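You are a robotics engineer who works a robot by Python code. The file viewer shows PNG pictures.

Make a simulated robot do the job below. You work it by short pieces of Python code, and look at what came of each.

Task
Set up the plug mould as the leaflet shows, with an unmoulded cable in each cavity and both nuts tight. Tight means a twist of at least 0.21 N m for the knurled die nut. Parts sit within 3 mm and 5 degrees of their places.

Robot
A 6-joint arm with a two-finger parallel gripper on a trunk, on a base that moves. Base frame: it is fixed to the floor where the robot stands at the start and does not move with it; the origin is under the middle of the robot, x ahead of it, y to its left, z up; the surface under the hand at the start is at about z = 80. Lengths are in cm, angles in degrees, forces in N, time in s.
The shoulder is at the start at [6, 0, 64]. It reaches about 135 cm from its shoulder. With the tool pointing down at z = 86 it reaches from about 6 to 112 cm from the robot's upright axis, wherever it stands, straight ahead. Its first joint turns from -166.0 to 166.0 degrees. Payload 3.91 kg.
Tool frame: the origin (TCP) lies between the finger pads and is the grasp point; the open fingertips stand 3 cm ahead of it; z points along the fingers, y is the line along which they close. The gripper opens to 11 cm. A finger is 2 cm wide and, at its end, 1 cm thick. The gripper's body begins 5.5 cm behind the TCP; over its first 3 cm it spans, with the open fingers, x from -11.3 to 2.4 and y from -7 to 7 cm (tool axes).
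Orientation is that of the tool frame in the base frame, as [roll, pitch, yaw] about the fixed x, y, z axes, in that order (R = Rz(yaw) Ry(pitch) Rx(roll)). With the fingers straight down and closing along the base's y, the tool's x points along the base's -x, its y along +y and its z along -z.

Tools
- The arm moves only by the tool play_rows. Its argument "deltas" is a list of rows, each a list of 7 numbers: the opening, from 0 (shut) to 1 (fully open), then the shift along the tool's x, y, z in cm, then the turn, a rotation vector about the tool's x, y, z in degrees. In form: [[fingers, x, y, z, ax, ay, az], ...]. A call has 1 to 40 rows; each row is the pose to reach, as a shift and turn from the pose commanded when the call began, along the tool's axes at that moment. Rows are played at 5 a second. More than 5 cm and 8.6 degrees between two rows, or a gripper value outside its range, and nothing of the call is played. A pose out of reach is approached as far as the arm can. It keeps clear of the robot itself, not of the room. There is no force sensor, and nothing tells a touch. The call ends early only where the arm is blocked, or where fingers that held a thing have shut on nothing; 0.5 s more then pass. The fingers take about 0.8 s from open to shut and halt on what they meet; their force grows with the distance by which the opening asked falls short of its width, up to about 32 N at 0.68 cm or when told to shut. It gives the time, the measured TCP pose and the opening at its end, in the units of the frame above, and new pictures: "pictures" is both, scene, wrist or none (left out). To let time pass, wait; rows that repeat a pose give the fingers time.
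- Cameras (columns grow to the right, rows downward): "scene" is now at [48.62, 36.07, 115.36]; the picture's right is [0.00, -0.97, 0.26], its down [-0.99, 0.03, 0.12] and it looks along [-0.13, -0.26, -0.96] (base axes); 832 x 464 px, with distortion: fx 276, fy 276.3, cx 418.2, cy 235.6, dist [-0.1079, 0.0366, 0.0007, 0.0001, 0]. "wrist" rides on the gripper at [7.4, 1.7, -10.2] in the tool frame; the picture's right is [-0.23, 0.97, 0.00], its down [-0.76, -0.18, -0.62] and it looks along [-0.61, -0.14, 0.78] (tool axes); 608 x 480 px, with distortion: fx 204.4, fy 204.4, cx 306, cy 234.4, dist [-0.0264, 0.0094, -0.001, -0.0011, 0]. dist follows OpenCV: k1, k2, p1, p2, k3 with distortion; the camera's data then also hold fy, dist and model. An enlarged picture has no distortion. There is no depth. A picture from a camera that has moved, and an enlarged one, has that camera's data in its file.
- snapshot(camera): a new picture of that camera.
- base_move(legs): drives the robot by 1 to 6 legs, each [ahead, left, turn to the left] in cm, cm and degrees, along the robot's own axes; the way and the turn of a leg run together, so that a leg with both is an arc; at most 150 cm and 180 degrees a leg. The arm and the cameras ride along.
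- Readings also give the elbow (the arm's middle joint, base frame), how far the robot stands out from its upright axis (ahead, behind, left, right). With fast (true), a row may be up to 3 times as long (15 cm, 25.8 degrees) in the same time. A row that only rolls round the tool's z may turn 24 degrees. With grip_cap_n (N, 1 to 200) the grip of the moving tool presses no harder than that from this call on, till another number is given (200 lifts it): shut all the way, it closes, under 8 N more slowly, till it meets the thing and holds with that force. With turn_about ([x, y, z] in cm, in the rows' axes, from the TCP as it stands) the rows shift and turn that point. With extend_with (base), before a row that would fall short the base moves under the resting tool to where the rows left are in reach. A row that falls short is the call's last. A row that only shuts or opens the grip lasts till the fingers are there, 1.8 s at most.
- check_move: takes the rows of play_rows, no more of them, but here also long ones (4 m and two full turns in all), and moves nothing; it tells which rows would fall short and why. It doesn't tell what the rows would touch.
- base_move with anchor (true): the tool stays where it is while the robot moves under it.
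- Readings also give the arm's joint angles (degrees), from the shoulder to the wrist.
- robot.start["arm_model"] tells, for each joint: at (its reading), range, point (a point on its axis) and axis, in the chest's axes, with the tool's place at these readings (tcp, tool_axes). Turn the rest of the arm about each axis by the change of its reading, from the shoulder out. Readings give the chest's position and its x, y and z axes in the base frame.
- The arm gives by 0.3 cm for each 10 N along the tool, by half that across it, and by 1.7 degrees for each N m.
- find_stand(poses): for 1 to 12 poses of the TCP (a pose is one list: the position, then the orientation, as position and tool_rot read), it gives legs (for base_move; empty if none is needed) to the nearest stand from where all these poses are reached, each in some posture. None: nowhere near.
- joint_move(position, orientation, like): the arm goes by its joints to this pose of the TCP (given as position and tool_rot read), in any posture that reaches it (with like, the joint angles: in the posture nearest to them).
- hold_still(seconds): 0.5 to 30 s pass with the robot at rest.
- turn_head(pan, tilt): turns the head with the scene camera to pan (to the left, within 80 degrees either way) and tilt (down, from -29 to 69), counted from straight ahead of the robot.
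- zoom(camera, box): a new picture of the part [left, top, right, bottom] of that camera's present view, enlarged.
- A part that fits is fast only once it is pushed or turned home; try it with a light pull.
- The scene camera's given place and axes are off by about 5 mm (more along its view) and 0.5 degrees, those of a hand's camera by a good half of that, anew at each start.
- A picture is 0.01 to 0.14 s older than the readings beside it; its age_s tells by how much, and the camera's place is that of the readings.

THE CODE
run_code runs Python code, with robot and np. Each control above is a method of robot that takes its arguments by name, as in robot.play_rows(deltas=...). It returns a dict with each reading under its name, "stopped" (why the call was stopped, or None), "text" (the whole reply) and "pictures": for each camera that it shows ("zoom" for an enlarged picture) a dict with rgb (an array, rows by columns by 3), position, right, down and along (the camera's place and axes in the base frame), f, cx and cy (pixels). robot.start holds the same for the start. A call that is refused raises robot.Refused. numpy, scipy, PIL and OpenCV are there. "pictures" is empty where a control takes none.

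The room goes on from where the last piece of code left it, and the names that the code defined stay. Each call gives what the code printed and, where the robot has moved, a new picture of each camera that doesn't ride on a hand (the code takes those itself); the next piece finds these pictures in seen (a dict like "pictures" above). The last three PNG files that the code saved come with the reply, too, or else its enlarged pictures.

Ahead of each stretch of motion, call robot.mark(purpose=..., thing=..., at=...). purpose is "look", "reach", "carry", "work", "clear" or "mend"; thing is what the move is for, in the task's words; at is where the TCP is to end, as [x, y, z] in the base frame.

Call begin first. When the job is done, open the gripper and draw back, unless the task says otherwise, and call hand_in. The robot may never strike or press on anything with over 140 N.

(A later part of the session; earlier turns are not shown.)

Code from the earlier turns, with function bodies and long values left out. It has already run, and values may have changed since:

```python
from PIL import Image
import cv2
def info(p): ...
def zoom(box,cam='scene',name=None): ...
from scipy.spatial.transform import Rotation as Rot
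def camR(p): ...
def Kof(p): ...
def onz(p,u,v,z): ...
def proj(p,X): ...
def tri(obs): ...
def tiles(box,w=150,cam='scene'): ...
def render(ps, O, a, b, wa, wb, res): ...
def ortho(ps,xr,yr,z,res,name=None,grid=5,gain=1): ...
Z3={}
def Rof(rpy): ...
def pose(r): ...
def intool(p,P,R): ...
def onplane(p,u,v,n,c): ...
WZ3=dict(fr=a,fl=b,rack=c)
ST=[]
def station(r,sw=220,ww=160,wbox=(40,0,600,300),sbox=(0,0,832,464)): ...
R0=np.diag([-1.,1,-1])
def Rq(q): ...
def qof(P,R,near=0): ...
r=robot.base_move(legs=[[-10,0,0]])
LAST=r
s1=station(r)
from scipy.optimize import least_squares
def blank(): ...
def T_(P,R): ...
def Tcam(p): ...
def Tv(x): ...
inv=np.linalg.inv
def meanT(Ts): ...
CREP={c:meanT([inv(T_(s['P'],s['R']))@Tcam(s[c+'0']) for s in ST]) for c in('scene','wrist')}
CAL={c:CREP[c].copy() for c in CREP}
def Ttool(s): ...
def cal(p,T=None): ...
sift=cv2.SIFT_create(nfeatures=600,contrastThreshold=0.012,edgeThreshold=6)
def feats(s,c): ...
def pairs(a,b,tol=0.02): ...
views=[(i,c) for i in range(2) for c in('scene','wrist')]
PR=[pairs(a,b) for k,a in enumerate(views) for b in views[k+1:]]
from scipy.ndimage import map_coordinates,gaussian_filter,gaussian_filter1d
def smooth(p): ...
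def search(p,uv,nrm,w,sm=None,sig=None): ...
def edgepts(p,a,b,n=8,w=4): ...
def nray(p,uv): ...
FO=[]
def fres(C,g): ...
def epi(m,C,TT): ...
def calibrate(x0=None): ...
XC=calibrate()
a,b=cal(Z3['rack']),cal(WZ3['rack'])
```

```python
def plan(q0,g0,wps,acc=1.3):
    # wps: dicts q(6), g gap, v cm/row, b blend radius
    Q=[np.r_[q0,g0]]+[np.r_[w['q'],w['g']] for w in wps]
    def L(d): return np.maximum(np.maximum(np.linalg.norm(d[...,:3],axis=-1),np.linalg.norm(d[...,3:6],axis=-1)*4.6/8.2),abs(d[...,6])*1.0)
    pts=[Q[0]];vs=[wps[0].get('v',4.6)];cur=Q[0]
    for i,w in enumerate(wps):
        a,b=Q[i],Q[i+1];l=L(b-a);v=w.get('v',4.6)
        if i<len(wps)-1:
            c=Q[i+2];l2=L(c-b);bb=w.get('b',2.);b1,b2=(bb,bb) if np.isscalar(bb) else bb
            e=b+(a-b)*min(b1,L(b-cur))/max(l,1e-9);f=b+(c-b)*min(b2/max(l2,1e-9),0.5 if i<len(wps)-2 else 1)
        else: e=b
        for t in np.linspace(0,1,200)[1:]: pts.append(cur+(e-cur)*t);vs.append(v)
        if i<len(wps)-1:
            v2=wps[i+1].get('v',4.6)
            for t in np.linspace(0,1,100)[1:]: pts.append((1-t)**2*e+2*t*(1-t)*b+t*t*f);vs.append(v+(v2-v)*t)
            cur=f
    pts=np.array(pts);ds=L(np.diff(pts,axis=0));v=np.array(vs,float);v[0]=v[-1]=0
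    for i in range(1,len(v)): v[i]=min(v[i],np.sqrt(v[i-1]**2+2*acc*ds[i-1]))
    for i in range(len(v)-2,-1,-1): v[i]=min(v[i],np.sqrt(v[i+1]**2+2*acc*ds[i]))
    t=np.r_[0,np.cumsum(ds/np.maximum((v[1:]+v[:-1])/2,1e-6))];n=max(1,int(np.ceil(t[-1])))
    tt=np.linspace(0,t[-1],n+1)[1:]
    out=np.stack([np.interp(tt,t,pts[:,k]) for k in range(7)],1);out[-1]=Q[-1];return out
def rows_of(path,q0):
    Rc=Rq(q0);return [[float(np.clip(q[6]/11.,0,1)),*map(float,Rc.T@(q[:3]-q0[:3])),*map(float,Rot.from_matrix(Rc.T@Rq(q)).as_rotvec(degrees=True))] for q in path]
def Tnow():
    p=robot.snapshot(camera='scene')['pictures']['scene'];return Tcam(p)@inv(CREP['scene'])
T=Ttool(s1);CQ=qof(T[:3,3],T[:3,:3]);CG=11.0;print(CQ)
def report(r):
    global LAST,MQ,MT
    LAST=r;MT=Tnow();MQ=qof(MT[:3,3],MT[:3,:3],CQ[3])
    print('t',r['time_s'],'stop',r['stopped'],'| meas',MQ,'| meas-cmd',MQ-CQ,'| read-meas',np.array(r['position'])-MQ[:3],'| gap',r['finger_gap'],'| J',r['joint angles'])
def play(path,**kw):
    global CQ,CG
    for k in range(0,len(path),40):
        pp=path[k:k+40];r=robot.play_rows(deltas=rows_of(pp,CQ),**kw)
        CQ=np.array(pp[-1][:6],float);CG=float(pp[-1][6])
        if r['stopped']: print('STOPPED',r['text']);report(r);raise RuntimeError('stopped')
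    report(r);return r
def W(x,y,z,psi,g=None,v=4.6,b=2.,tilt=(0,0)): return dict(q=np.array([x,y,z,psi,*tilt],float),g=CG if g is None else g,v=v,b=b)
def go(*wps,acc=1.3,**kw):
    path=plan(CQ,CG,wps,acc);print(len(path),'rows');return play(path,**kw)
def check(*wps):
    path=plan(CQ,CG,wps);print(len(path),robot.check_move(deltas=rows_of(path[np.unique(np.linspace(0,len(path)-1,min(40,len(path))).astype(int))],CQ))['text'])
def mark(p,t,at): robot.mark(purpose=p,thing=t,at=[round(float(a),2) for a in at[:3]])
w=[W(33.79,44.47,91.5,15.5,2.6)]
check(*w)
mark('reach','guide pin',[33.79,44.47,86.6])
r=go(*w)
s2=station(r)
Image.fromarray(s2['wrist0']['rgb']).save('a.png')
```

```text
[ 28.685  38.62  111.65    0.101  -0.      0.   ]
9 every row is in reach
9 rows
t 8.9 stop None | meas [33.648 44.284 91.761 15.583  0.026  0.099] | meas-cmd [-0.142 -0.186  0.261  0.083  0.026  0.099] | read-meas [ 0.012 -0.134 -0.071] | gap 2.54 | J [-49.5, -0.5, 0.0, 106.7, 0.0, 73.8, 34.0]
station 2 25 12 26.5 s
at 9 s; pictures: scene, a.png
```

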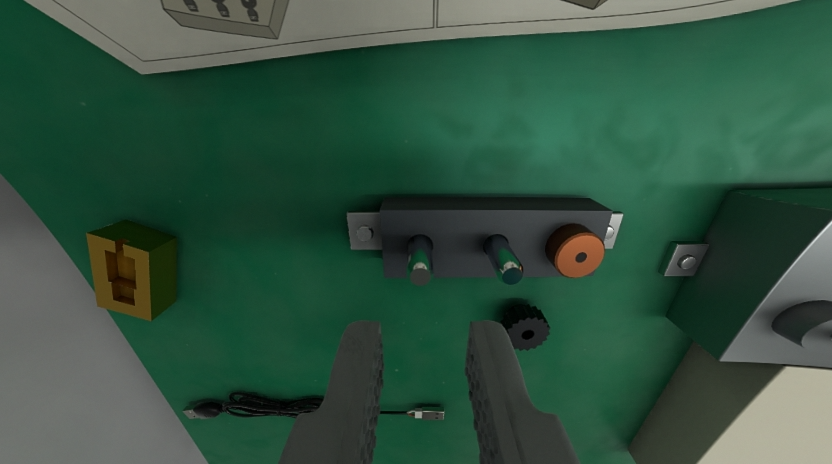

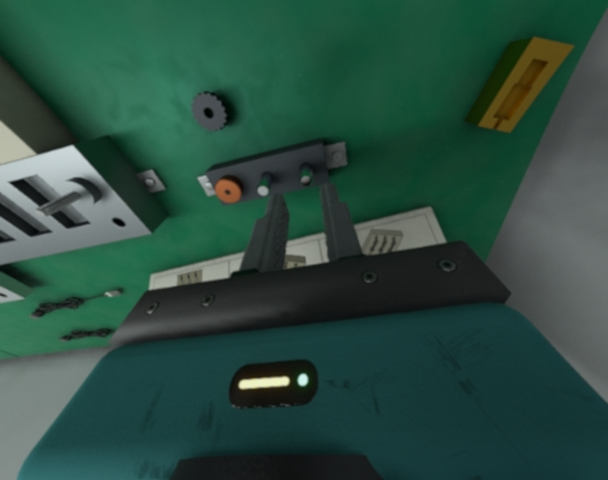

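```python
REL=[inv(T_(s['P'],s['R']))@Tcam(s['scene0']) for s in ST]
def report(r):
    global LAST,MQ,MT
    LAST=r;p=robot.snapshot(camera='scene')['pictures']['scene'];REL.append(inv(T_(*pose(r)))@Tcam(p))
    MT=Tcam(p)@inv(CREP['scene']);MQ=qof(MT[:3,3],MT[:3,:3],CQ[3])
    print('t',r['time_s'],'stop',r['stopped'],'| meas',MQ,'| meas-cmd',MQ-CQ,'| read-meas',np.array(r['position'])-MQ[:3],'| gap',r['finger_gap'],'| J',r['joint angles'])
CREP['scene']=meanT(REL)
def addpairs(i,others):
    PR.append(pairs((i,'scene'),(i,'wrist'),0.01))
    for j in others:
        for a in('scene','wrist'):
            for b in('scene','wrist'): PR.append(pairs((j,a),(i,b),0.01))
addpairs(2,[0,1]);XC=calibrate(XC)
def aim(X,cam,half=None,w=None,name=None):
    p0=robot.snapshot(camera=cam)['pictures'][cam];p0['cam']=cam;T=Tnow();q=cal(p0,T)
    u,v=proj(q,X);H,Wd_=p0['rgb'].shape[:2]
    if w is None: w=max(Wd_/6,2*half*q['f']/((np.array(X)-q['position'])@q['along']))
    w=min(w,Wd_);h=w*H/Wd_;l=np.clip(u-w/2,0,Wd_-w);t=np.clip(v-h/2,0,H-h)
    p=zoom([l,t,l+w,t+h],cam,name);p['cam']=cam;p['Trep']=T@CREP['scene'];return cal(p,T)
_cal=cal
def cal(p,T=None):
    if T is None and 'Trep' in p: T=p['Trep']@inv(CREP['scene'])
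    return _cal(p,T)
def side(ps,name='a.png',curves=None,gain=1.3,scale=1):
    ims=[]
    for p in ps:
        im=(255*(p['rgb']/255.)**(1/gain)).astype(np.uint8)
        if scale!=1: im=cv2.resize(im,None,fx=scale,fy=scale,interpolation=cv2.INTER_CUBIC)
        im=np.ascontiguousarray(im)
        for k,c in enumerate(curves or []):
            col=(255,0,0)
            if isinstance(c,tuple): c,col=c
            uv=(proj(p,c)+0.5)*scale-0.5
            for u,v in uv.reshape(-1,2):
                if 0<=u<im.shape[1]-1 and 0<=v<im.shape[0]-1: im[int(v):int(v)+2,int(u):int(u)+2]=col
        ims.append(np.pad(im,((0,int(480*scale)-im.shape[0]),(0,0),(0,0))))
    Image.fromarray(np.hstack(ims)).save(name)
a=aim([34.3,42.6,84],'scene',5);b=aim([34.3,42.6,84],'wrist',5)
side([a,b])
```

```text
x [-0.26   0.049  0.198  0.095 -0.189 -0.082  0.128  0.056  0.237  0.063  0.192 -0.063  0.932  5.603  3.    -0.116]
sd [0.003 0.007 0.018 0.011 0.01  0.01  0.005 0.009 0.015 0.014 0.01  0.008 0.014 0.012 0.01  0.046]
finger rms 0.005519252434185584
[(0, 's', 0, 'w', 175, -0.05, 0.28), (0, 's', 1, 's', 122, -0.08, 0.28), (0, 's', 1, 'w', 106, 0.0, 0.27), (0, 'w', 1, 's', 28, 0.16, 0.42), (0, 'w', 1, 'w', 474, -0.05, 0.17), (1, 's', 1, 'w', 44, 0.01, 0.22), (2, 's', 2, 'w', 26, 0.59, 0.98), (0, 's', 2, 's', 48, 0.24, 0.37), (0, 's', 2, 'w', 31, 0.18, 0.3), (0, 'w', 2, 's', 17, -0.04, 0.77), (0, 'w', 2, 'w', 55, 0.36, 0.38), (1, 's', 2, 's', 73, 0.22, 0.24), (1, 's', 2, 'w', 46, 0.4, 0.46), (1, 'w', 2, 's', 20, 0.18, 0.27), (1, 'w', 2, 'w', 56, 0.07, 0.39)]
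at 9 s; pictures: a.png
```

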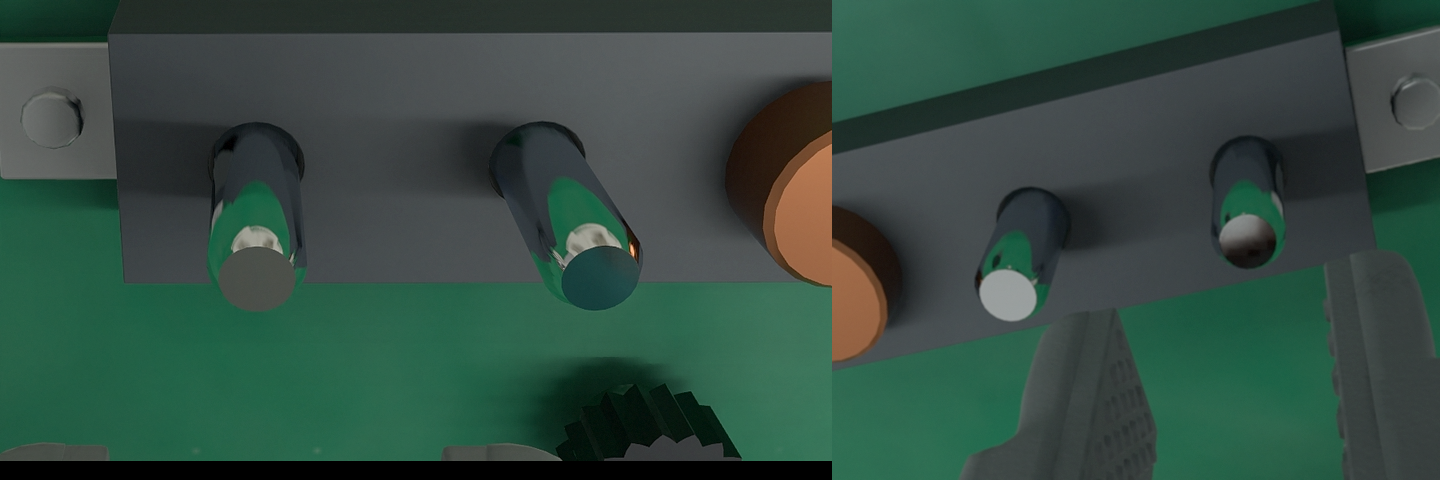

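```python
def Rz(a): return Rot.from_euler('z',a,degrees=True).as_matrix()
def circ(c,r,n=32,a0=0,a1=360):
    a=np.radians(np.linspace(a0,a1,n,endpoint=False));return np.c_[np.array(c)+r*np.c_[np.cos(a),np.sin(a),0*a],-np.sin(a),np.cos(a),0*a]
def seg(a,b,n=8,m=0.08):
    a=np.array(a,float);b=np.array(b,float);t=np.linspace(m,1-m,n)[:,None];return np.c_[a+t*(b-a),np.tile((b-a)/np.linalg.norm(b-a),(n,1))]
def rect(u0,u1,v0,v1,z,n=8):
    c=[(u0,v0,z),(u1,v0,z),(u1,v1,z),(u0,v1,z)];return np.vstack([seg(c[i],c[(i+1)%4],n) for i in range(4)])
def Tof(d): return T_([d['x'],d['y'],d['z']],Rot.from_rotvec([d.get('tx',0),d.get('ty',0),0],degrees=True).as_matrix()@Rz(d.get('a',0)))
def sil(c,r,z0,z1,cam,n=8):
    d=np.array(cam[:2])-c;D=np.linalg.norm(d);a=np.arctan2(d[1],d[0]);b=np.arccos(min(1,r/D));o=[]
    for s in(1,-1):
        p=np.array(c)+r*np.array([np.cos(a+s*b),np.sin(a+s*b)]);o.append(seg([*p,z0],[*p,z1],n,0))
    return np.vstack(o)
def world(model,d,p):
    T=Tof(d);cam=T[:3,:3].T@(p['position']-T[:3,3]);E=model(d,cam)
    vis=E[:,6]>0 if E.shape[1]>6 else np.ones(len(E),bool)
    return E[:,:3]@T[:3,:3].T+T[:3,3],E[:,3:6]@T[:3,:3].T,vis
def V(E,ok=True): return np.c_[E[:,:6],np.ones(len(E))*ok]
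def fingerfree(p,X,gap):
    T=Tcam(p)@inv(CAL[p['cam']]);Ti=inv(T);o=CAL[p['cam']][:3,3];Y=X@Ti[:3,:3].T+Ti[:3,3];D=Y-o;ok=np.ones(len(X),bool)
    bx=[([-1.06,gap/2-0.03,-0.3],[1.06,gap/2+1.3,3.05]),([-1.2,gap/2-0.03,-6],[1.2,gap/2+2.1,0.1])]
    bx+=[([l[0],-h[1],l[2]],[h[0],-l[1],h[2]]) for l,h in bx]+[([-2.4,-7,-9],[2.45,7,-5.45])]
    for l,h in bx:
        t0=(np.array(l)-o)/(D+1e-12);t1=(np.array(h)-o)/(D+1e-12);a=np.minimum(t0,t1).max(1);b=np.maximum(t0,t1).min(1)
        ok&=~((a<b)&(a<1)&(b>0))
    return ok
def matches(model,d,pics,wcm,thr=2.5,wmin=2.5):
    M=[]
    for p in pics:
        X,Tg,vis=world(model,d,p);uv=proj(p,X);t=proj(p,X+0.01*Tg)-uv;t/=np.linalg.norm(t,axis=1,keepdims=True)+1e-12;n=np.c_[-t[:,1],t[:,0]]
        H,W_=p['rgb'].shape[:2];gap=ST[p['st']]['gap'] if 'st' in p else p.get('gap',LAST['finger_gap'])
        ok=vis&(uv[:,0]>5)&(uv[:,0]<W_-8)&(uv[:,1]>5)&(uv[:,1]<H-6)&fingerfree(p,X,gap)
        if ok.sum()<3: continue
        i=np.where(ok)[0];dep=np.median((X[i]-p['position'])@p['along']);w=float(np.clip(wcm*p['f']/dep,wmin,60))
        e,g=search(p,uv[i],n[i],w);k=g>thr
        if k.sum()>=3: M.append((p,i[k],e[k],n[i][k],dep/p['f']))
    return M
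def fit(model,d0,free,pics,ws=(0.25,0.12,0.06,0.04),thr=2.5,quiet=False,prior={}):
    d=dict(d0);free=free.split() if isinstance(free,str) else free
    for w in ws:
        M=matches(model,d,pics,w,thr)
        def res(x):
            dd={**d,**dict(zip(free,x))}
            return np.concatenate([((proj(p,world(model,dd,p)[0][i])-e)*n).sum(1)*s/np.hypot(0.008,0.4*s) for p,i,e,n,s in M]+[[(dd[k]-d0.get(k,0))/prior.get(k,5) for k in free]])
        so=least_squares(res,[d.get(k,0) for k in free],loss='cauchy',f_scale=max(1,w*20),diff_step=None);d.update(zip(free,map(float,so.x)))
    r=so.fun;sd=np.sqrt(np.diag(np.linalg.pinv(so.jac.T@so.jac)))
    if not quiet: print(' '.join('%s=%.3f(%.3f)'%(k,d[k],s) for k,s in zip(free,sd)),'| n',len(r),'inl %.2f med %.2f'%((abs(r)<2).mean(),np.median(abs(r))))
    return d
def show(model,d,pics,name='a.png',gain=1.3,extra=[],scale=1):
    ims=[]
    for p in pics:
        cs=[]
        for k,(m,dd) in enumerate([(model,d)]+extra):
            X,_,vis=world(m,dd,p);cs.append((X[vis],[(255,0,0),(0,80,255),(255,255,0)][k%3]))
        side([p],'tmp.bmp',cs,gain,scale);ims.append(np.array(Image.open('tmp.bmp')))
    Image.fromarray(np.hstack(ims)).save(name)
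def m_disc(d,cam): return circ([0,0,0],d['r'])
def m_rack(d,cam): return np.vstack([rect(-d['w'],d['w'],-d['l'],d['l'],0,16)])
def m_mould(d,cam):
    E=[rect(d['u0'],d['u1'],-d['l'],d['l'],0,24)]+[rect(-d['pl'],d['pl'],k*d['pp']-d['pw'],k*d['pp']+d['pw'],0) for k in(-1,0,1)]
    for s in(-1,1): E+=[circ([d['hu'],s*d['hv'],0],d['hr'],24)]
    return np.vstack(E)
def pics(*idx): return [cal(p) for i in idx for c in('scene','wrist') for p in ST[i][c]]
PIN1=fit(m_disc,dict(x=33.79,y=44.47,z=85.25,r=0.47),'x y z r',[a,b]);PIN2=fit(m_disc,dict(x=34.85,y=40.64,z=85.25,r=0.47),'x y z r',[a,b])
for i in range(3): RACK=fit(m_rack,dict(x=34.85,y=40.68,z=82.2,a=15.5,w=1.95,l=5.95),'x y z a w l',pics(i))
m=cal(Z3['mL']);w_=cal(WZ3['mould'])
side([m,w_])
```

```text
x=33.723(0.003) y=44.429(0.003) z=85.056(0.006) r=0.452(0.002) | n 68 inl 0.78 med 0.59
x=34.813(0.003) y=40.562(0.004) z=85.054(0.005) r=0.458(0.002) | n 68 inl 0.88 med 0.54
x=34.825(0.002) y=40.562(0.002) z=82.198(0.009) a=15.686(0.031) w=1.985(0.002) l=5.986(0.003) | n 247 inl 1.00 med 0.23
x=34.795(0.003) y=40.574(0.002) z=82.163(0.017) a=15.629(0.035) w=1.995(0.002) l=5.989(0.004) | n 228 inl 0.96 med 0.34
x=34.801(0.002) y=40.580(0.002) z=82.147(0.004) a=15.665(0.029) w=1.994(0.002) l=6.004(0.002) | n 204 inl 0.85 med 0.34
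at 9 s; pictures: a.png
```

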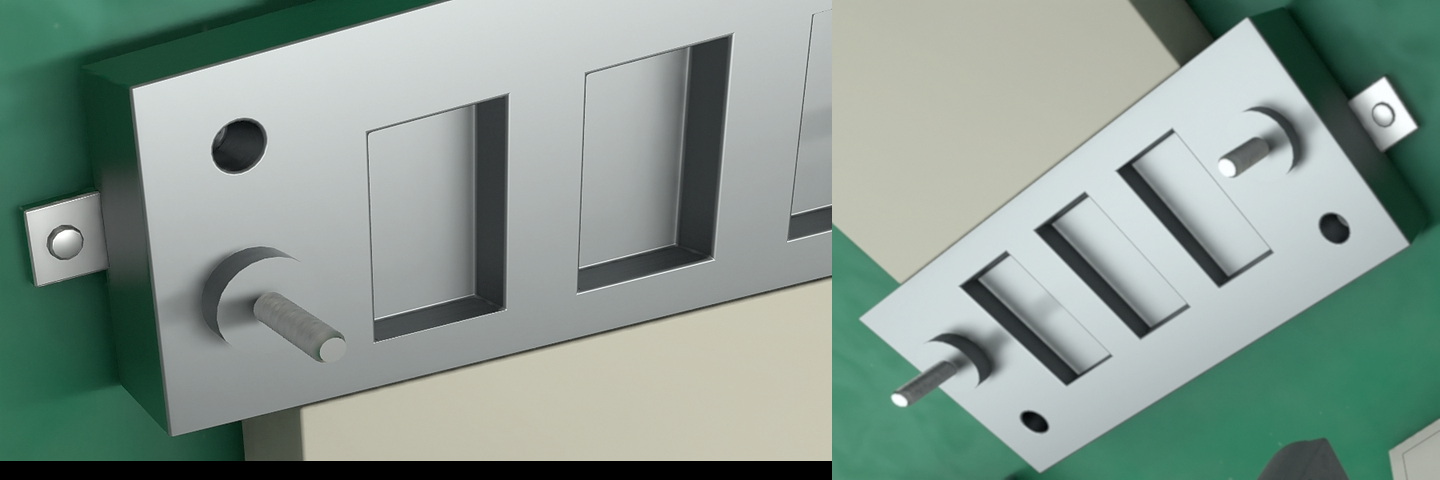

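```python
def t2(a,b,p,q,off=832): 
    X,e=tri([(a,*p),(b,q[0]-off,q[1])]);return X
pts=dict(c1=((131,88),(1410,244)),c4=((170,436),(1248,17)),h=((239,146),(1334,228)),pa=((366,132),(1273,252)),pb=((509,93),(1227,287)),pc=((506,309),(1116,171)),pd=((374,342),(1173,129)),qb=((734,33),(1143,339)),st=((333,349),(1228,168)))
pts={k:t2(m,w_,*v) for k,v in pts.items()}
c=(pts['pa']+pts['pb']+pts['pc']+pts['pd'])/4+pts['qb']-pts['pb'];print(c)
for k,v in pts.items(): print(k,Rz(15.65).T@(v-c))
l={k:Rz(15.65).T@(v-c) for k,v in pts.items()}
M0=dict(x=c[0],y=c[1],z=c[2],a=15.65,u0=l['c4'][0],u1=l['c1'][0],l=l['c1'][1],pl=2.86,pw=1.72,pp=l['pb'][1]-l['qb'][1],hu=l['h'][0],hv=l['h'][1],hr=0.68)
for i in range(2): MO=fit(m_mould,M0,list(M0),pics(i))
MO=fit(m_mould,MO,list(M0),pics(0,1,2))
show(m_mould,MO,[m,w_])
```

```text
[39.251 13.74  83.933]
c1 [ 5.516 12.488 -0.026]
c4 [-4.164 12.512  0.06 ]
h [ 3.373 10.03  -0.   ]
pa [2.866 6.942 0.   ]
pb [3.013 3.906 0.28 ]
pc [-2.805  3.629  0.127]
pd [-2.786  7.036  0.188]
qb [ 2.941 -1.472  0.131]
st [-0.573 10.075  4.385]
x=39.218(0.002) y=13.807(0.005) z=83.949(0.006) a=15.684(0.012) u0=-4.164(0.003) u1=5.540(0.003) l=12.415(0.003) pl=2.866(0.002) pw=1.702(0.002) pp=5.189(0.003) hu=3.394(0.005) hv=9.982(0.005) hr=0.648(0.003) | n 912 inl 0.83 med 0.52
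x=39.190(0.002) y=13.847(0.007) z=83.976(0.009) a=15.688(0.014) u0=-4.148(0.003) u1=5.529(0.003) l=12.404(0.005) pl=2.881(0.002) pw=1.699(0.002) pp=5.180(0.003) hu=3.351(0.006) hv=9.969(0.007) hr=0.634(0.005) | n 733 inl 0.82 med 0.56
x=39.209(0.002) y=13.790(0.003) z=83.915(0.003) a=15.693(0.010) u0=-4.165(0.002) u1=5.546(0.002) l=12.434(0.002) pl=2.875(0.002) pw=1.703(0.002) pp=5.198(0.002) hu=3.416(0.004) hv=9.978(0.004) hr=0.630(0.003) | n 1784 inl 0.83 med 0.88
at 9 s; pictures: a.png
```

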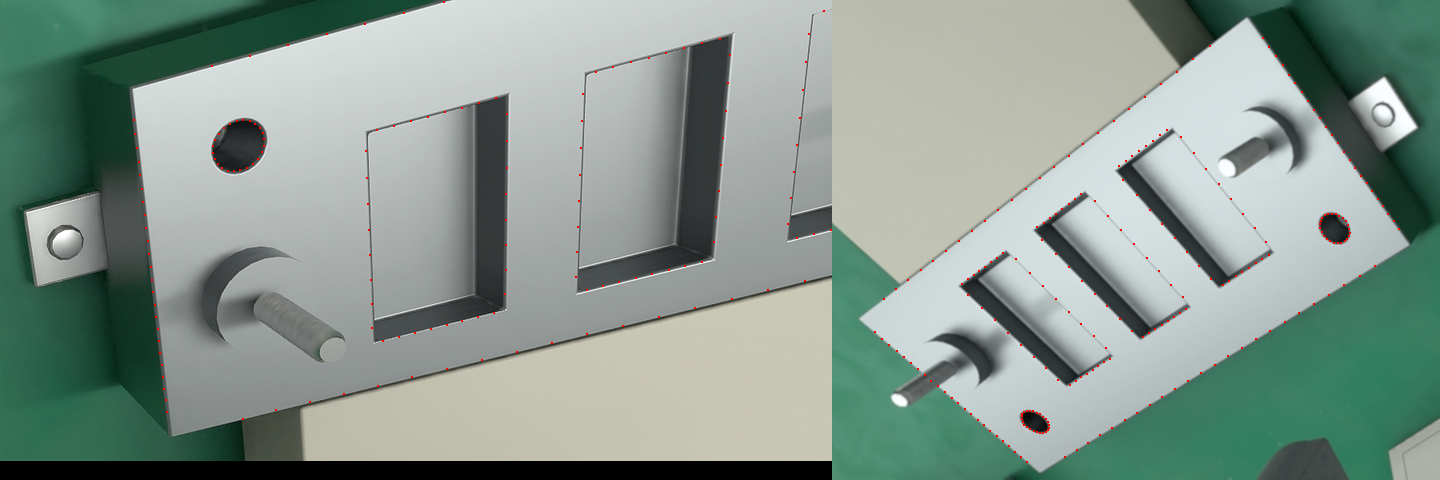

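```python
def Mw(u,v,z=0): return np.array([MO['x'],MO['y'],MO['z']])+Rz(MO['a'])@np.array([u,v,z])
OFF=MQ-CQ
def Wq(q,g=None,v=4.6,b=2.):
    q=np.r_[q,np.zeros(6-len(q))];return dict(q=q-OFF,g=CG if g is None else g,v=v,b=b)
tgt=[PIN1['x'],PIN1['y'],86.2,15.7]
mark('reach','guide pin',tgt)
r=go(Wq([tgt[0],tgt[1],89,15.7],2.4,v=2.5,b=1),Wq(tgt,2.0,v=2.5))
a=aim([tgt[0],tgt[1],84],'scene',3.5);b=aim([tgt[0],tgt[1],84],'wrist',3.5)
side([a,b])
```

```text
5 rows
t 10.3 stop None | meas [33.731 44.366 86.143 15.558 -0.082 -0.187] | meas-cmd [-0.133 -0.249  0.204 -0.059 -0.056 -0.089] | read-meas [-0.121  0.044 -0.023] | gap 1.94 | J [-49.6, 1.0, 0.0, 111.2, -0.3, 67.7, 34.3]
at 10 s; pictures: scene, a.png
```

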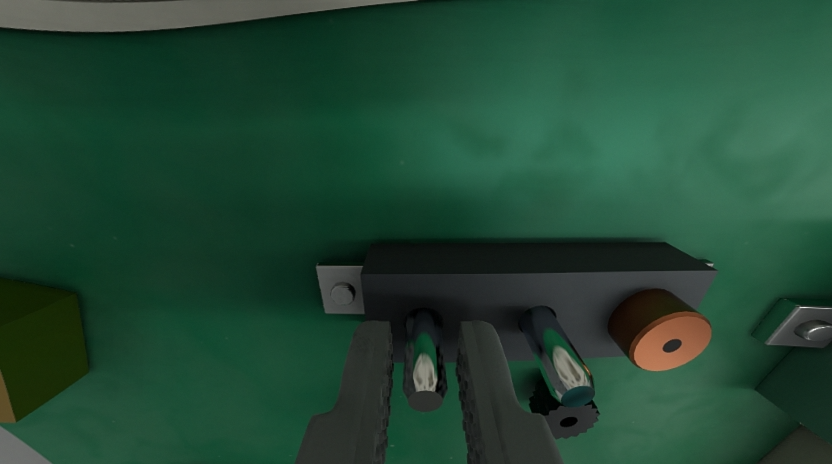

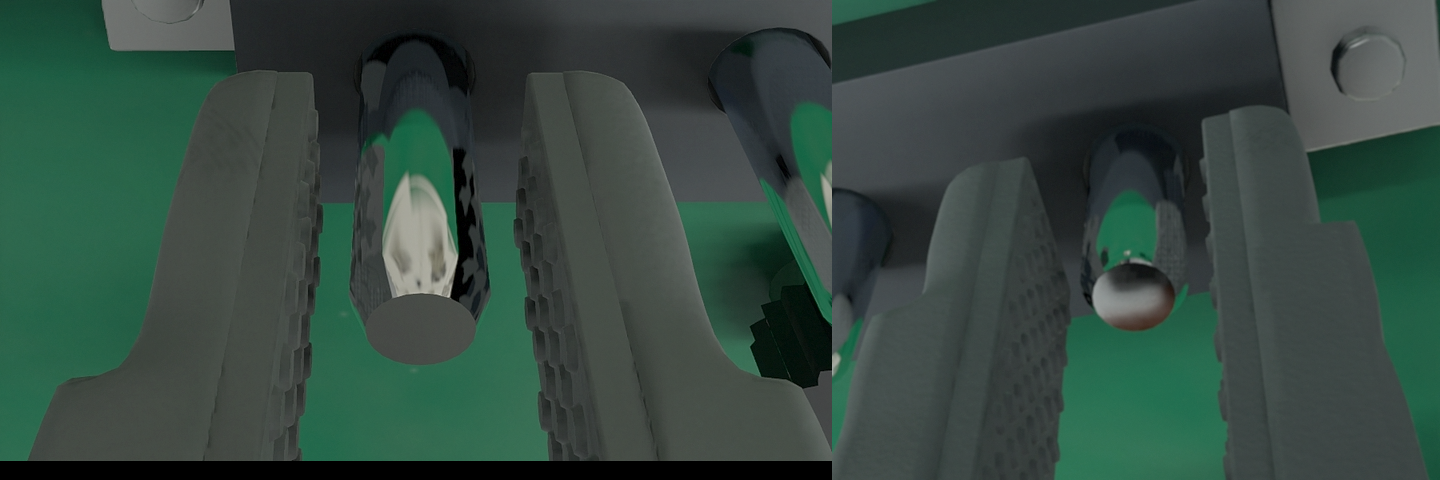

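```python
print(fit(m_disc,PIN1,'x y z r',[a,b],quiet=True))
s3=station(LAST,sbox=(0,0,832,400))
def grip(g=0,**kw): return play([np.r_[CQ,g]],**kw)
grip(0)
H=Mw(3.4,-10)
mark('carry','guide pin',[H[0],H[1],87.5])
p=MQ.copy()
r=go(Wq([*(CQ+OFF)[:2],89,15.7],v=2,b=0),Wq([*(CQ+OFF)[:2],97,15.7],b=(6,8)),Wq([H[0],H[1],97,15.7],b=(6,4.5)),Wq([H[0],H[1],90.7,15.7],v=3))
a=aim(H+[0,0,2.5],'scene',5.5);b=aim(H+[0,0,2.5],'wrist',4)
side([a,b])
```

```text
{'x': 33.74308415209494, 'y': 44.40605486674952, 'z': 85.04891868274935, 'r': 0.4442147721488287}
station 3 20 12 25.5 s
t 10.9 stop None | meas [33.729 44.421 86.14  15.556 -0.171 -0.152] | meas-cmd [-0.135 -0.194  0.2   -0.061 -0.144 -0.054] | read-meas [-0.119  0.039 -0.02 ] | gap 1.05 | J [-49.7, 1.0, 0.0, 111.1, -0.3, 67.8, 34.3]
16 rows
t 15.2 stop None | meas [45.198  5.134 90.551 15.568 -0.108 -0.129] | meas-cmd [-0.131 -0.134  0.111 -0.049 -0.081 -0.031] | read-meas [ 0.032  0.006 -0.041] | gap 1.05 | J [-6.0, -8.5, 0.0, 116.1, -0.2, 72.3, -9.4]
at 15 s; pictures: scene, a.png
```

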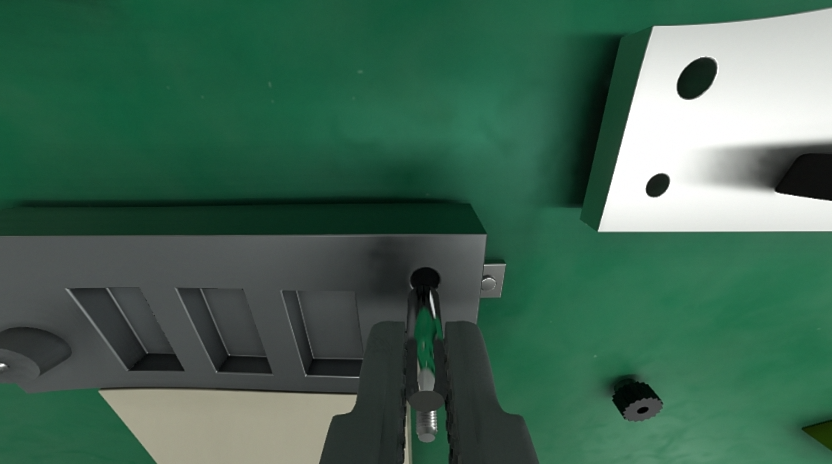

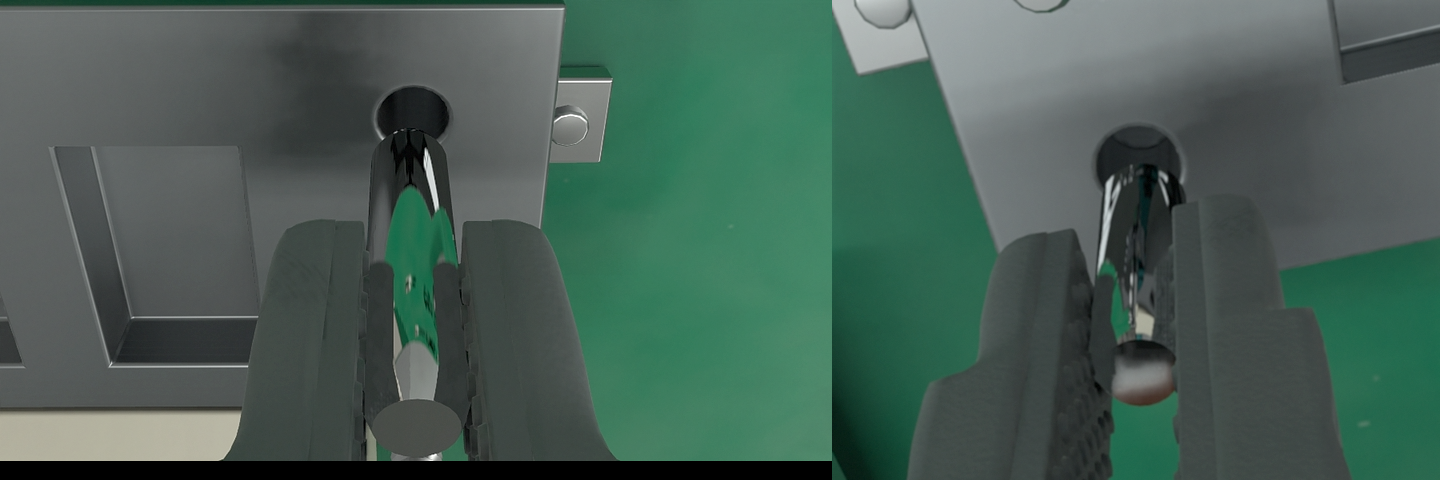

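```python
s4=station(LAST)
def arc(c,r,cam,half,n=16,far=False):
    a=np.degrees(np.arctan2(cam[1]-c[1],cam[0]-c[0]))+(180 if far else 0);return circ(c,r,n,a-half,a+half+2*half/(n-1))
def m_pin(d,cam): return np.vstack([circ([0,0,0],d['r']),arc([0,0,-d['L']+0.3],d['R'],cam,70),sil([0,0],d['R'],-d['L']+0.5,-d['L']+1.6,cam)])
X=MT@np.array([0,0,1.09,1])
for L in(4.0,4.25,4.5,4.75): d=fit(m_pin,dict(x=X[0],y=X[1],z=X[2],r=0.45,R=0.6,L=L,tx=0,ty=0),'x y z r R L tx ty',[a,b],ws=(0.12,0.06,0.04))
h=fit(m_disc,dict(x=H[0],y=H[1],z=H[2],r=0.66),'x y z r',[a,b],ws=(0.12,0.06,0.04));print(H)
mo=fit(m_mould,MO,list(M0),pics(4))
show(m_pin,d,[a,b],extra=[(m_disc,h)])
```

```text
station 4 25 12 29.0 s
x=45.213(0.005) y=5.175(0.003) z=89.462(0.004) r=0.449(0.002) R=0.602(0.004) L=4.033(0.026) tx=0.046(0.093) ty=0.418(0.172) | n 92 inl 0.79 med 0.37
x=45.214(0.004) y=5.176(0.003) z=89.462(0.003) r=0.451(0.002) R=0.600(0.003) L=4.274(0.012) tx=0.147(0.064) ty=-0.050(0.099) | n 95 inl 0.79 med 0.25
x=45.212(0.004) y=5.176(0.003) z=89.460(0.003) r=0.452(0.002) R=0.597(0.003) L=4.578(0.012) tx=0.134(0.058) ty=-0.212(0.101) | n 105 inl 0.83 med 0.31
x=45.212(0.004) y=5.176(0.003) z=89.461(0.003) r=0.452(0.002) R=0.597(0.003) L=4.578(0.012) tx=0.134(0.058) ty=-0.214(0.098) | n 105 inl 0.83 med 0.29
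x=45.220(0.004) y=5.083(0.004) z=83.882(0.007) r=0.627(0.003) | n 63 inl 0.68 med 0.86
[45.188  5.082 83.915]
x=39.274(0.002) y=13.750(0.002) z=83.930(0.002) a=15.809(0.012) u0=-4.230(0.003) u1=5.577(0.004) l=12.433(0.003) pl=2.879(0.002) pw=1.658(0.001) pp=5.173(0.002) hu=3.387(0.003) hv=9.965(0.003) hr=0.619(0.002) | n 653 inl 0.72 med 0.78
at 15 s; pictures: a.png
```

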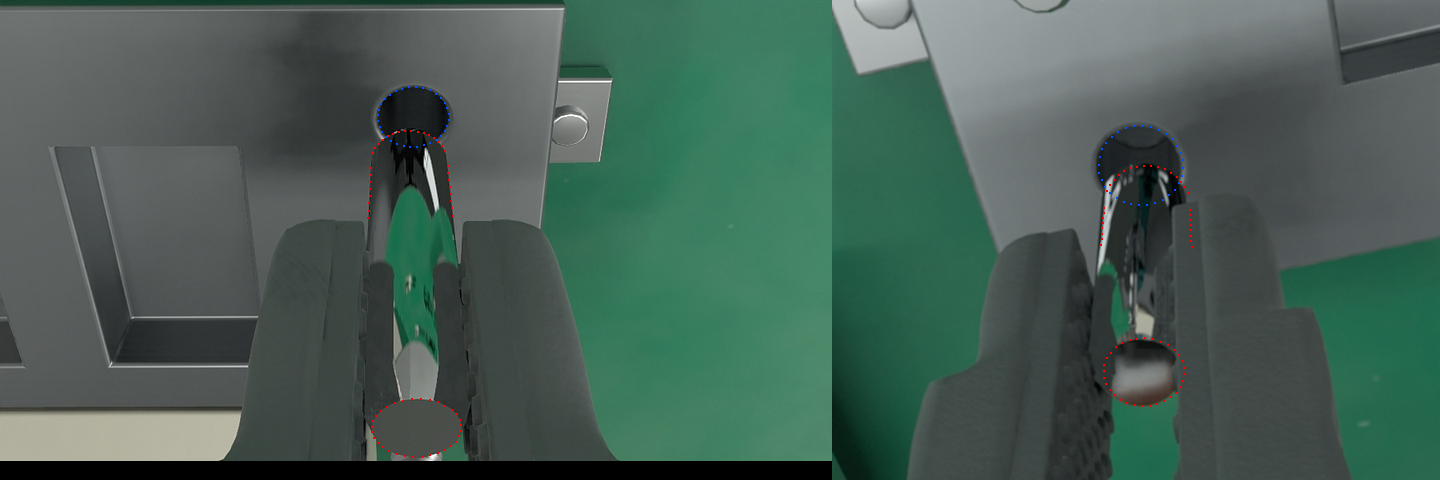

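```python
OFF=MQ-CQ
t=MQ.copy();t[0]+=-0.01;t[1]+=-0.10
def at(t,z): q=np.array(t,float).copy();q[2]=z;return q
r=go(Wq(at(t,89.9),v=0.8,b=0.2),Wq(at(t,87.1),v=0.6))
a=aim(H+[0,0,1],'scene',3.5);b=aim(H+[0,0,1],'wrist',3)
X=MT@np.array([0,0,1.09,1]);d=fit(m_disc,dict(x=X[0],y=X[1],z=X[2],r=0.45),'x y z r',[a,b],ws=(0.15,0.06,0.04))
show(m_disc,d,[a,b])
```

```text
7 rows
t 16.8 stop None | meas [45.184  5.008 87.436 15.569 -0.031 -0.231] | meas-cmd [-0.135 -0.16   0.447 -0.048 -0.005 -0.133] | read-meas [ 0.056 -0.058 -0.016] | gap 1.05 | J [-5.8, -7.8, 0.0, 118.8, -0.1, 68.7, -9.6]
x=45.199(0.004) y=5.047(0.004) z=86.348(0.003) r=0.452(0.002) | n 50 inl 0.82 med 0.29
at 17 s; pictures: scene, a.png
```

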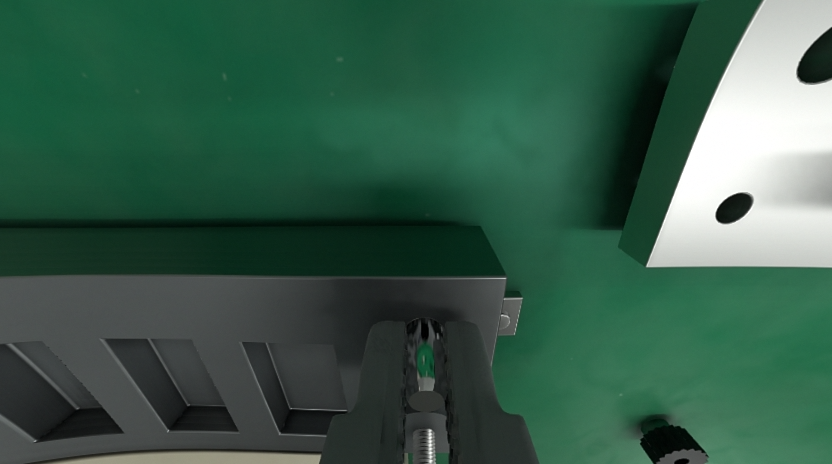

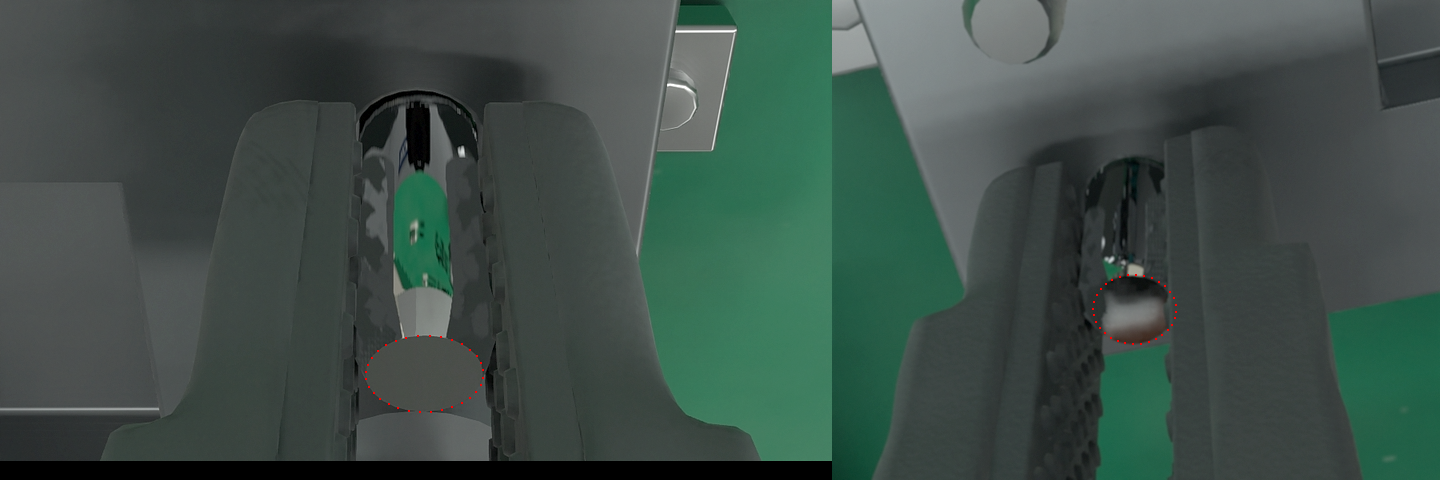

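```python
CQ=CQ+np.array([-0.135,-0.19,0.19,-0.03,-0.06,-0.02]);OFF=np.zeros(6)
mark('clear','guide pin',at(CQ,93))
play([np.r_[at(CQ,87.5),2.3]]*2)
tgt=[PIN2['x']+0.01,PIN2['y']-0.01,86.15,15.7]
mark('reach','guide pin',tgt)
r=go(Wq(at(CQ,89.5),v=3,b=0),Wq(at(CQ,94.5),b=(4,6)),Wq(at(tgt,94.5),b=(6,5)),Wq(at(tgt,88.6),2.1,b=0),Wq(tgt,2.0,v=2))
a=aim([tgt[0],tgt[1],84],'scene',3.5);b=aim([tgt[0],tgt[1],84],'wrist',3.5)
d=fit(m_disc,PIN2,'x y z r',[a,b]);e=inv(MT)@np.array([d['x'],d['y'],d['z'],1]);print(e)
side([a,b],'b.png')
assert abs(e[0])<0.2 and abs(e[1])<0.2
grip(0)
H=Mw(3.4,10)
mark('carry','guide pin',[H[0],H[1],87.45])
t=[H[0],H[1],0,15.7]
r=go(Wq(at(CQ,88.5),v=2,b=0),Wq(at(CQ,94),b=(4,6)),Wq(at(t,94),b=(6,3)),Wq(at(t,90.2),v=3))
a=aim(H+[0,0,2.5],'scene',5.5);b=aim(H+[0,0,2.5],'wrist',4)
X=MT@np.array([0,0,e[2],1])
d=fit(m_pin,dict(x=X[0],y=X[1],z=X[2],r=0.45,R=0.6,L=4.578,tx=0,ty=0),'x y z tx ty',[a,b],ws=(0.12,0.06,0.04))
h=fit(m_disc,dict(x=H[0],y=H[1],z=H[2],r=0.64),'x y z r',[a,b],ws=(0.12,0.06,0.04));print(H)
show(m_pin,d,[a,b],extra=[(m_disc,h)])
```

```text
t 17.3 stop None | meas [45.171  4.988 87.413 15.567 -0.04  -0.175] | meas-cmd [-0.014  0.01  -0.087 -0.02   0.046 -0.056] | read-meas [ 0.059 -0.068 -0.013] | gap 2.28 | J [-5.8, -7.8, 0.0, 118.8, -0.1, 68.8, -9.6]
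15 rows
t 20.9 stop None | meas [34.75  40.578 86.129 15.64  -0.07  -0.129] | meas-cmd [-0.073  0.026 -0.021 -0.06  -0.07  -0.129] | read-meas [ 0.02  -0.118 -0.069] | gap 1.97 | J [-46.3, -1.0, 0.0, 113.4, -0.2, 67.6, 30.8]
x=34.821(0.003) y=40.563(0.005) z=85.049(0.003) r=0.442(0.003) | n 68 inl 0.76 med 0.88
[-0.062 -0.032  1.081  1.   ]
t 21.4 stop None | meas [34.747 40.634 86.097 15.629 -0.146 -0.083] | meas-cmd [-0.076  0.082 -0.053 -0.071 -0.146 -0.083] | read-meas [ 0.013 -0.124 -0.067] | gap 1.03 | J [-46.4, -0.9, 0.0, 113.3, -0.2, 67.6, 30.9]
10 rows
t 23.9 stop None | meas [39.743 24.369 90.122 15.665 -0.005 -0.003] | meas-cmd [-0.034  0.032 -0.078 -0.035 -0.005 -0.003] | read-meas [-0.063 -0.039  0.028] | gap 1.03 | J [-29.1, -7.8, 0.0, 115.9, -0.1, 71.9, 13.5]
x=39.791(0.004) y=24.430(0.003) z=89.080(0.003) tx=-0.160(0.057) ty=-0.113(0.074) | n 105 inl 0.90 med 0.32
x=39.808(0.005) y=24.323(0.005) z=83.907(0.009) r=0.638(0.004) | n 56 inl 0.79 med 0.96
[39.778 24.337 83.915]
at 24 s; pictures: scene, b.png, a.png
```

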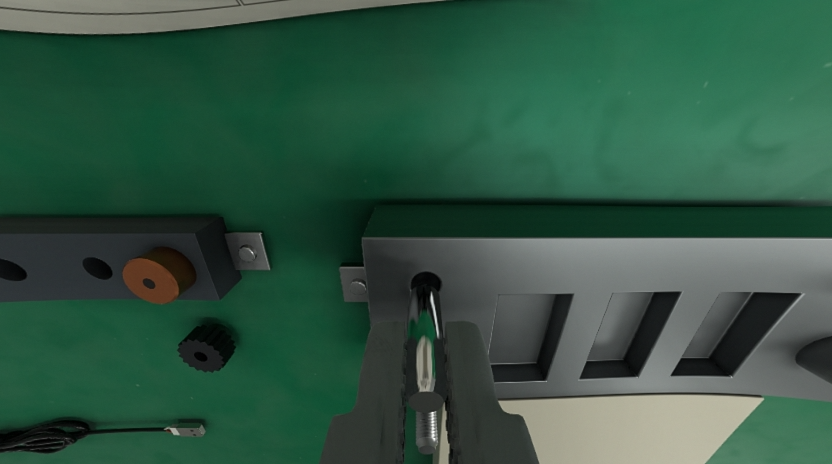

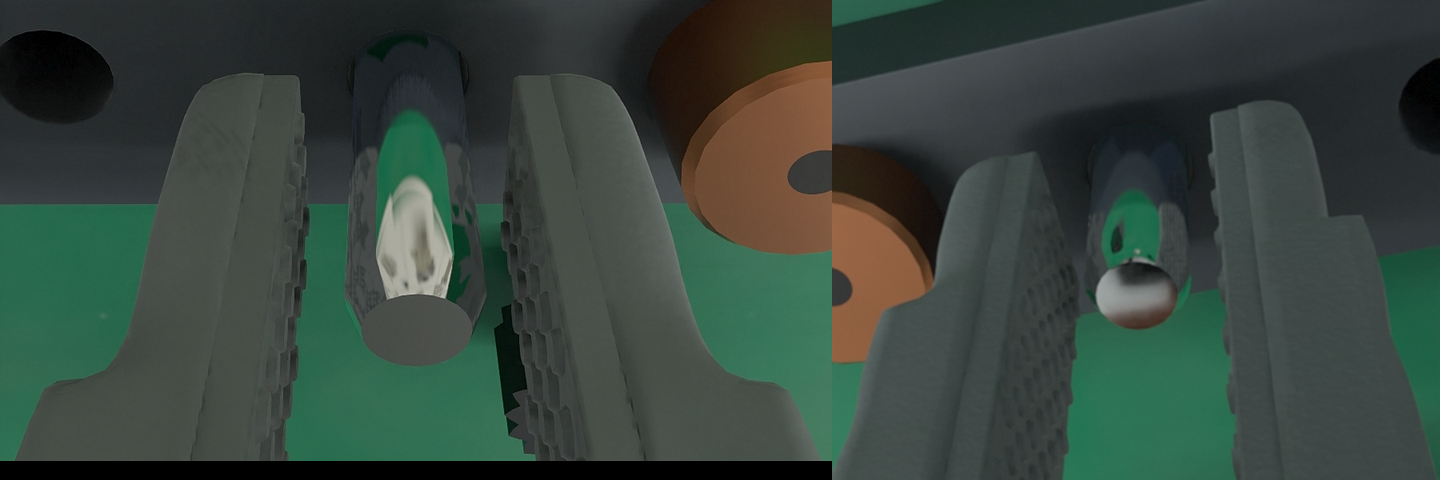

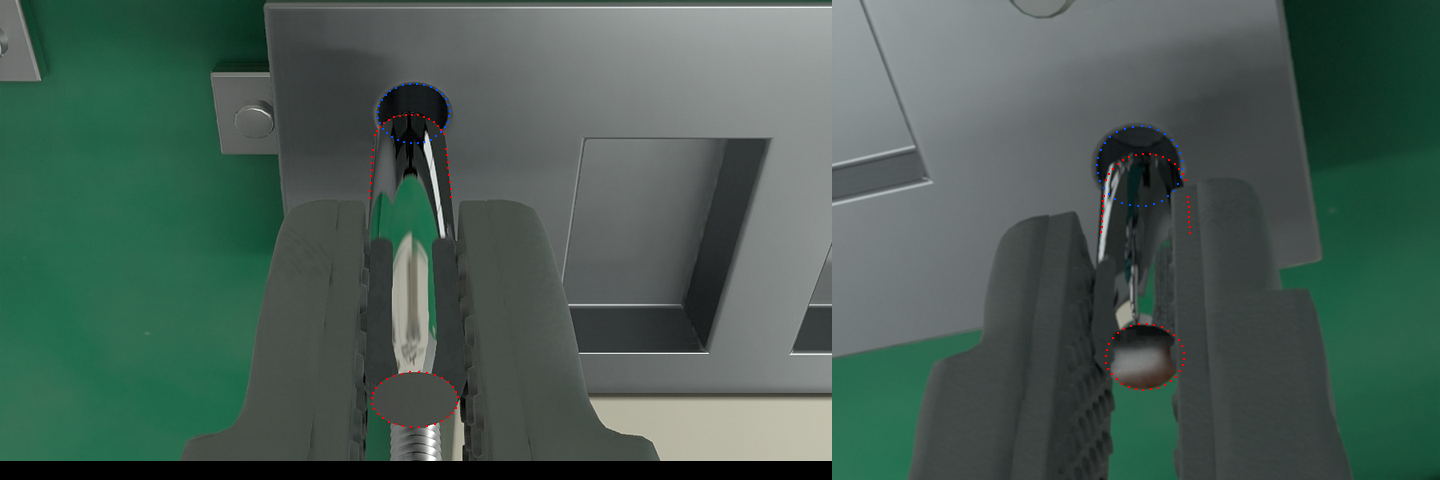

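```python
s5=station(LAST)
OFF=MQ-CQ
t=MQ.copy();t[0]+=0.01;t[1]+=-0.085
r=go(Wq(at(t,89.6),v=0.8,b=0.2),Wq(at(t,87.05),v=0.6))
a=aim(H+[0,0,1],'scene',3.5);b=aim(H+[0,0,1],'wrist',3)
X=MT@np.array([0,0,1.05,1]);d=fit(m_disc,dict(x=X[0],y=X[1],z=X[2],r=0.45),'x y z r',[a,b],ws=(0.15,0.06,0.04))
def view(ps,X,half,n=460):
    # virtual pinhole view centred on X from pictures of one camera place
    p=ps[0];o=p['position'];z=np.array(X)-o;D=np.linalg.norm(z);z/=D;x=np.cross(p['down'],z);x/=np.linalg.norm(x);y=np.cross(z,x)
    res=n/(2*half);img=render(ps,np.array(X)-half*x-half*y,x,y,2*half+1e-6,2*half+1e-6,res)
    q=dict(rgb=img,position=o,right=x,down=y,along=z,f=res*D,cx=n/2,cy=n/2);return q
def cp(i,c): return [cal(p) for p in ST[i][c]]
v=[view(cp(2,'scene'),[26.6,60.7,81.5],4),view(cp(2,'wrist'),[26.6,60.7,81.5],4),view(cp(1,'scene'),[26.6,60.7,81.5],4)]
side(v)
```

```text
station 5 25 12 26.4 s
6 rows
t 25.3 stop None | meas [39.729 24.283 87.388 15.652  0.037 -0.107] | meas-cmd [-0.059  0.031  0.26  -0.048  0.037 -0.107] | read-meas [ 0.031 -0.013 -0.048] | gap 1.03 | J [-29.0, -7.2, 0.0, 118.2, -0.1, 68.8, 13.5]
x=39.780(0.004) y=24.342(0.003) z=86.347(0.003) r=0.450(0.002) | n 49 inl 0.90 med 0.23
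at 25 s; pictures: scene, a.png
```

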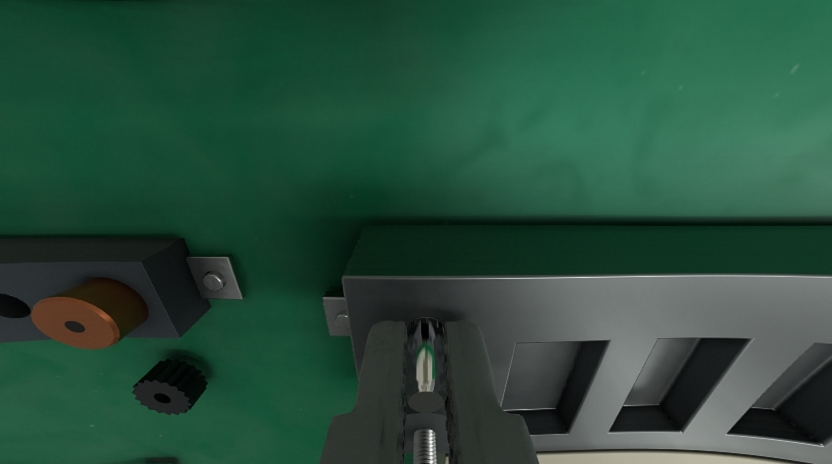

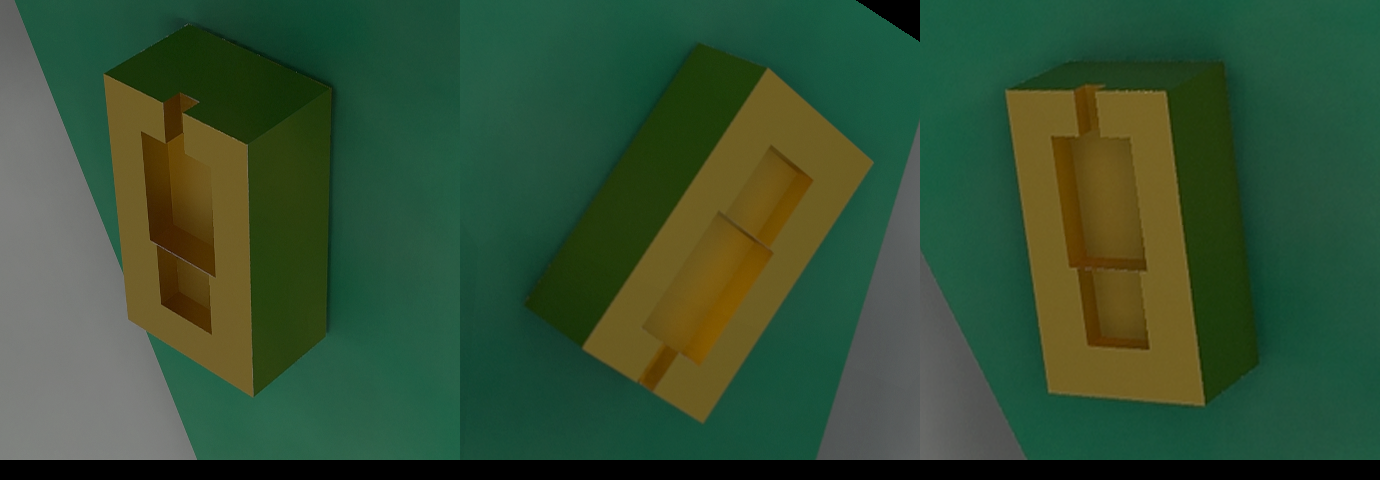

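```python
def t3(v,*pp,n=460): return tri([(v[i],p[0]-n*i,p[1]) for i,p in enumerate(pp) if p is not None])
P_={k:t3(v,*pp) for k,pp in dict(nl=((104,74),(703,422),(1006,90)),nr=((248,145),(583,348),(1167,91)),fr=((253,397),(768,68),(1205,405)),fl=((128,319),(874,161),(1049,392)),bot=((331,88),(525,303),(1224,62)),
 c1=((141,131),(698,363),(1052,136)),c2=((212,168),(641,328),(1130,138)),c3=((215,276),(720,211),(1147,271)),c4=((150,240),(773,252),(1070,267)),s1=((161,304),(813,179),(1087,345)),s2=((212,334),(771,145),(1149,350)),
 n1=((163,103),(653,391),(1075,91)),n1b=((181,94),None,(1086,85)),bigfloor=((170,226),None,(1085,259)),smfloor=((178,291),None,(1101,338))).items()}
c=np.mean([P_[k][0] for k in('nl','nr','fr','fl')],0);dd=P_['fl'][0]+P_['fr'][0]-P_['nl'][0]-P_['nr'][0];ang=np.degrees(np.arctan2(dd[1],dd[0]));print(c,ang)
for k,(X,e) in P_.items(): print(k,Rz(ang).T@(X-c),max(e))
def box_edges(l,w,h,cam,n=10):
    E=[V(rect(-l,l,-w,w,0,n))];f={(1,0):cam[0]>l,(-1,0):cam[0]<-l,(0,1):cam[1]>w,(0,-1):cam[1]<-w}
    for s in(1,-1):
        E+=[V(seg([s*l,-w,-h],[s*l,w,-h],n),f[(s,0)]),V(seg([-l,s*w,-h],[l,s*w,-h],n),f[(0,s)] and abs(cam[1])>w+1)]
        for t in(1,-1): E.append(V(seg([s*l,t*w,0],[s*l,t*w,-h],n//2+1),f[(s,0)] or f[(0,t)]))
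    return np.vstack(E)
def m_ins(d,cam): return box_edges(d['l'],d['w'],d['h'],cam)
I3=fit(m_ins,dict(x=c[0],y=c[1],z=c[2],a=ang,l=2.8,w=1.6,h=2.4),'x y z a l w h',pics(0,1,2))
ortho(cp(4,'scene'),(25,65),(-40,0),I3['z'],18,'a.png',gain=1.3)
ortho(cp(4,'wrist'),(25,80),(-40,15),I3['z'],16,'b.png',gain=1.3)
# finger profile (near side face x=-1) from station 2
q=cal(s2['scene0'],np.eye(4))
for u,vv in [(500,325),(517,358),(529,400),(538,411),(556,414),(580,460)]: print(onplane(q,u,vv,[1,0,0],-1)+[0,2.54/2,0])
```

```text
[26.545 61.243 82.174] 172.7498630491189
nl [-2.792 -1.6    0.003] 0.002
nr [-2.808  1.6   -0.   ] 0.014
fr [2.783 1.609 0.007] 0.008
fl [ 2.817 -1.609 -0.009] 0.007
bot [-2.771  1.563 -2.111] 0.007
c1 [-1.972 -0.799 -0.031] 0.032
c2 [-1.997  0.806  0.018] 0.016
c3 [ 0.39   0.753 -0.024] 0.018
c4 [ 0.39  -0.785 -0.003] 0.015
s1 [ 1.846 -0.64  -0.008] 0.02
s2 [ 1.831  0.624 -0.002] 0.017
n1 [-2.795 -0.214 -0.003] 0.02
n1b [-2.79  -0.202 -0.389] 0.004
bigfloor [ 0.43  -0.823 -0.551] 0.012
smfloor [ 1.892 -0.676 -0.501] 0.011
x=26.556(0.002) y=61.252(0.003) z=82.182(0.003) a=172.874(0.037) l=2.811(0.002) w=1.607(0.001) h=2.075(0.003) | n 601 inl 0.91 med 0.71
[-1.    -0.884  2.804]
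[-1.    -1.016  1.594]
[-1.    -0.931  0.437]
[-1.    -1.038  0.18 ]
[-1.    -1.398  0.1  ]
[-1.    -1.468 -0.76 ]
at 25 s; pictures: a.png, b.png
```

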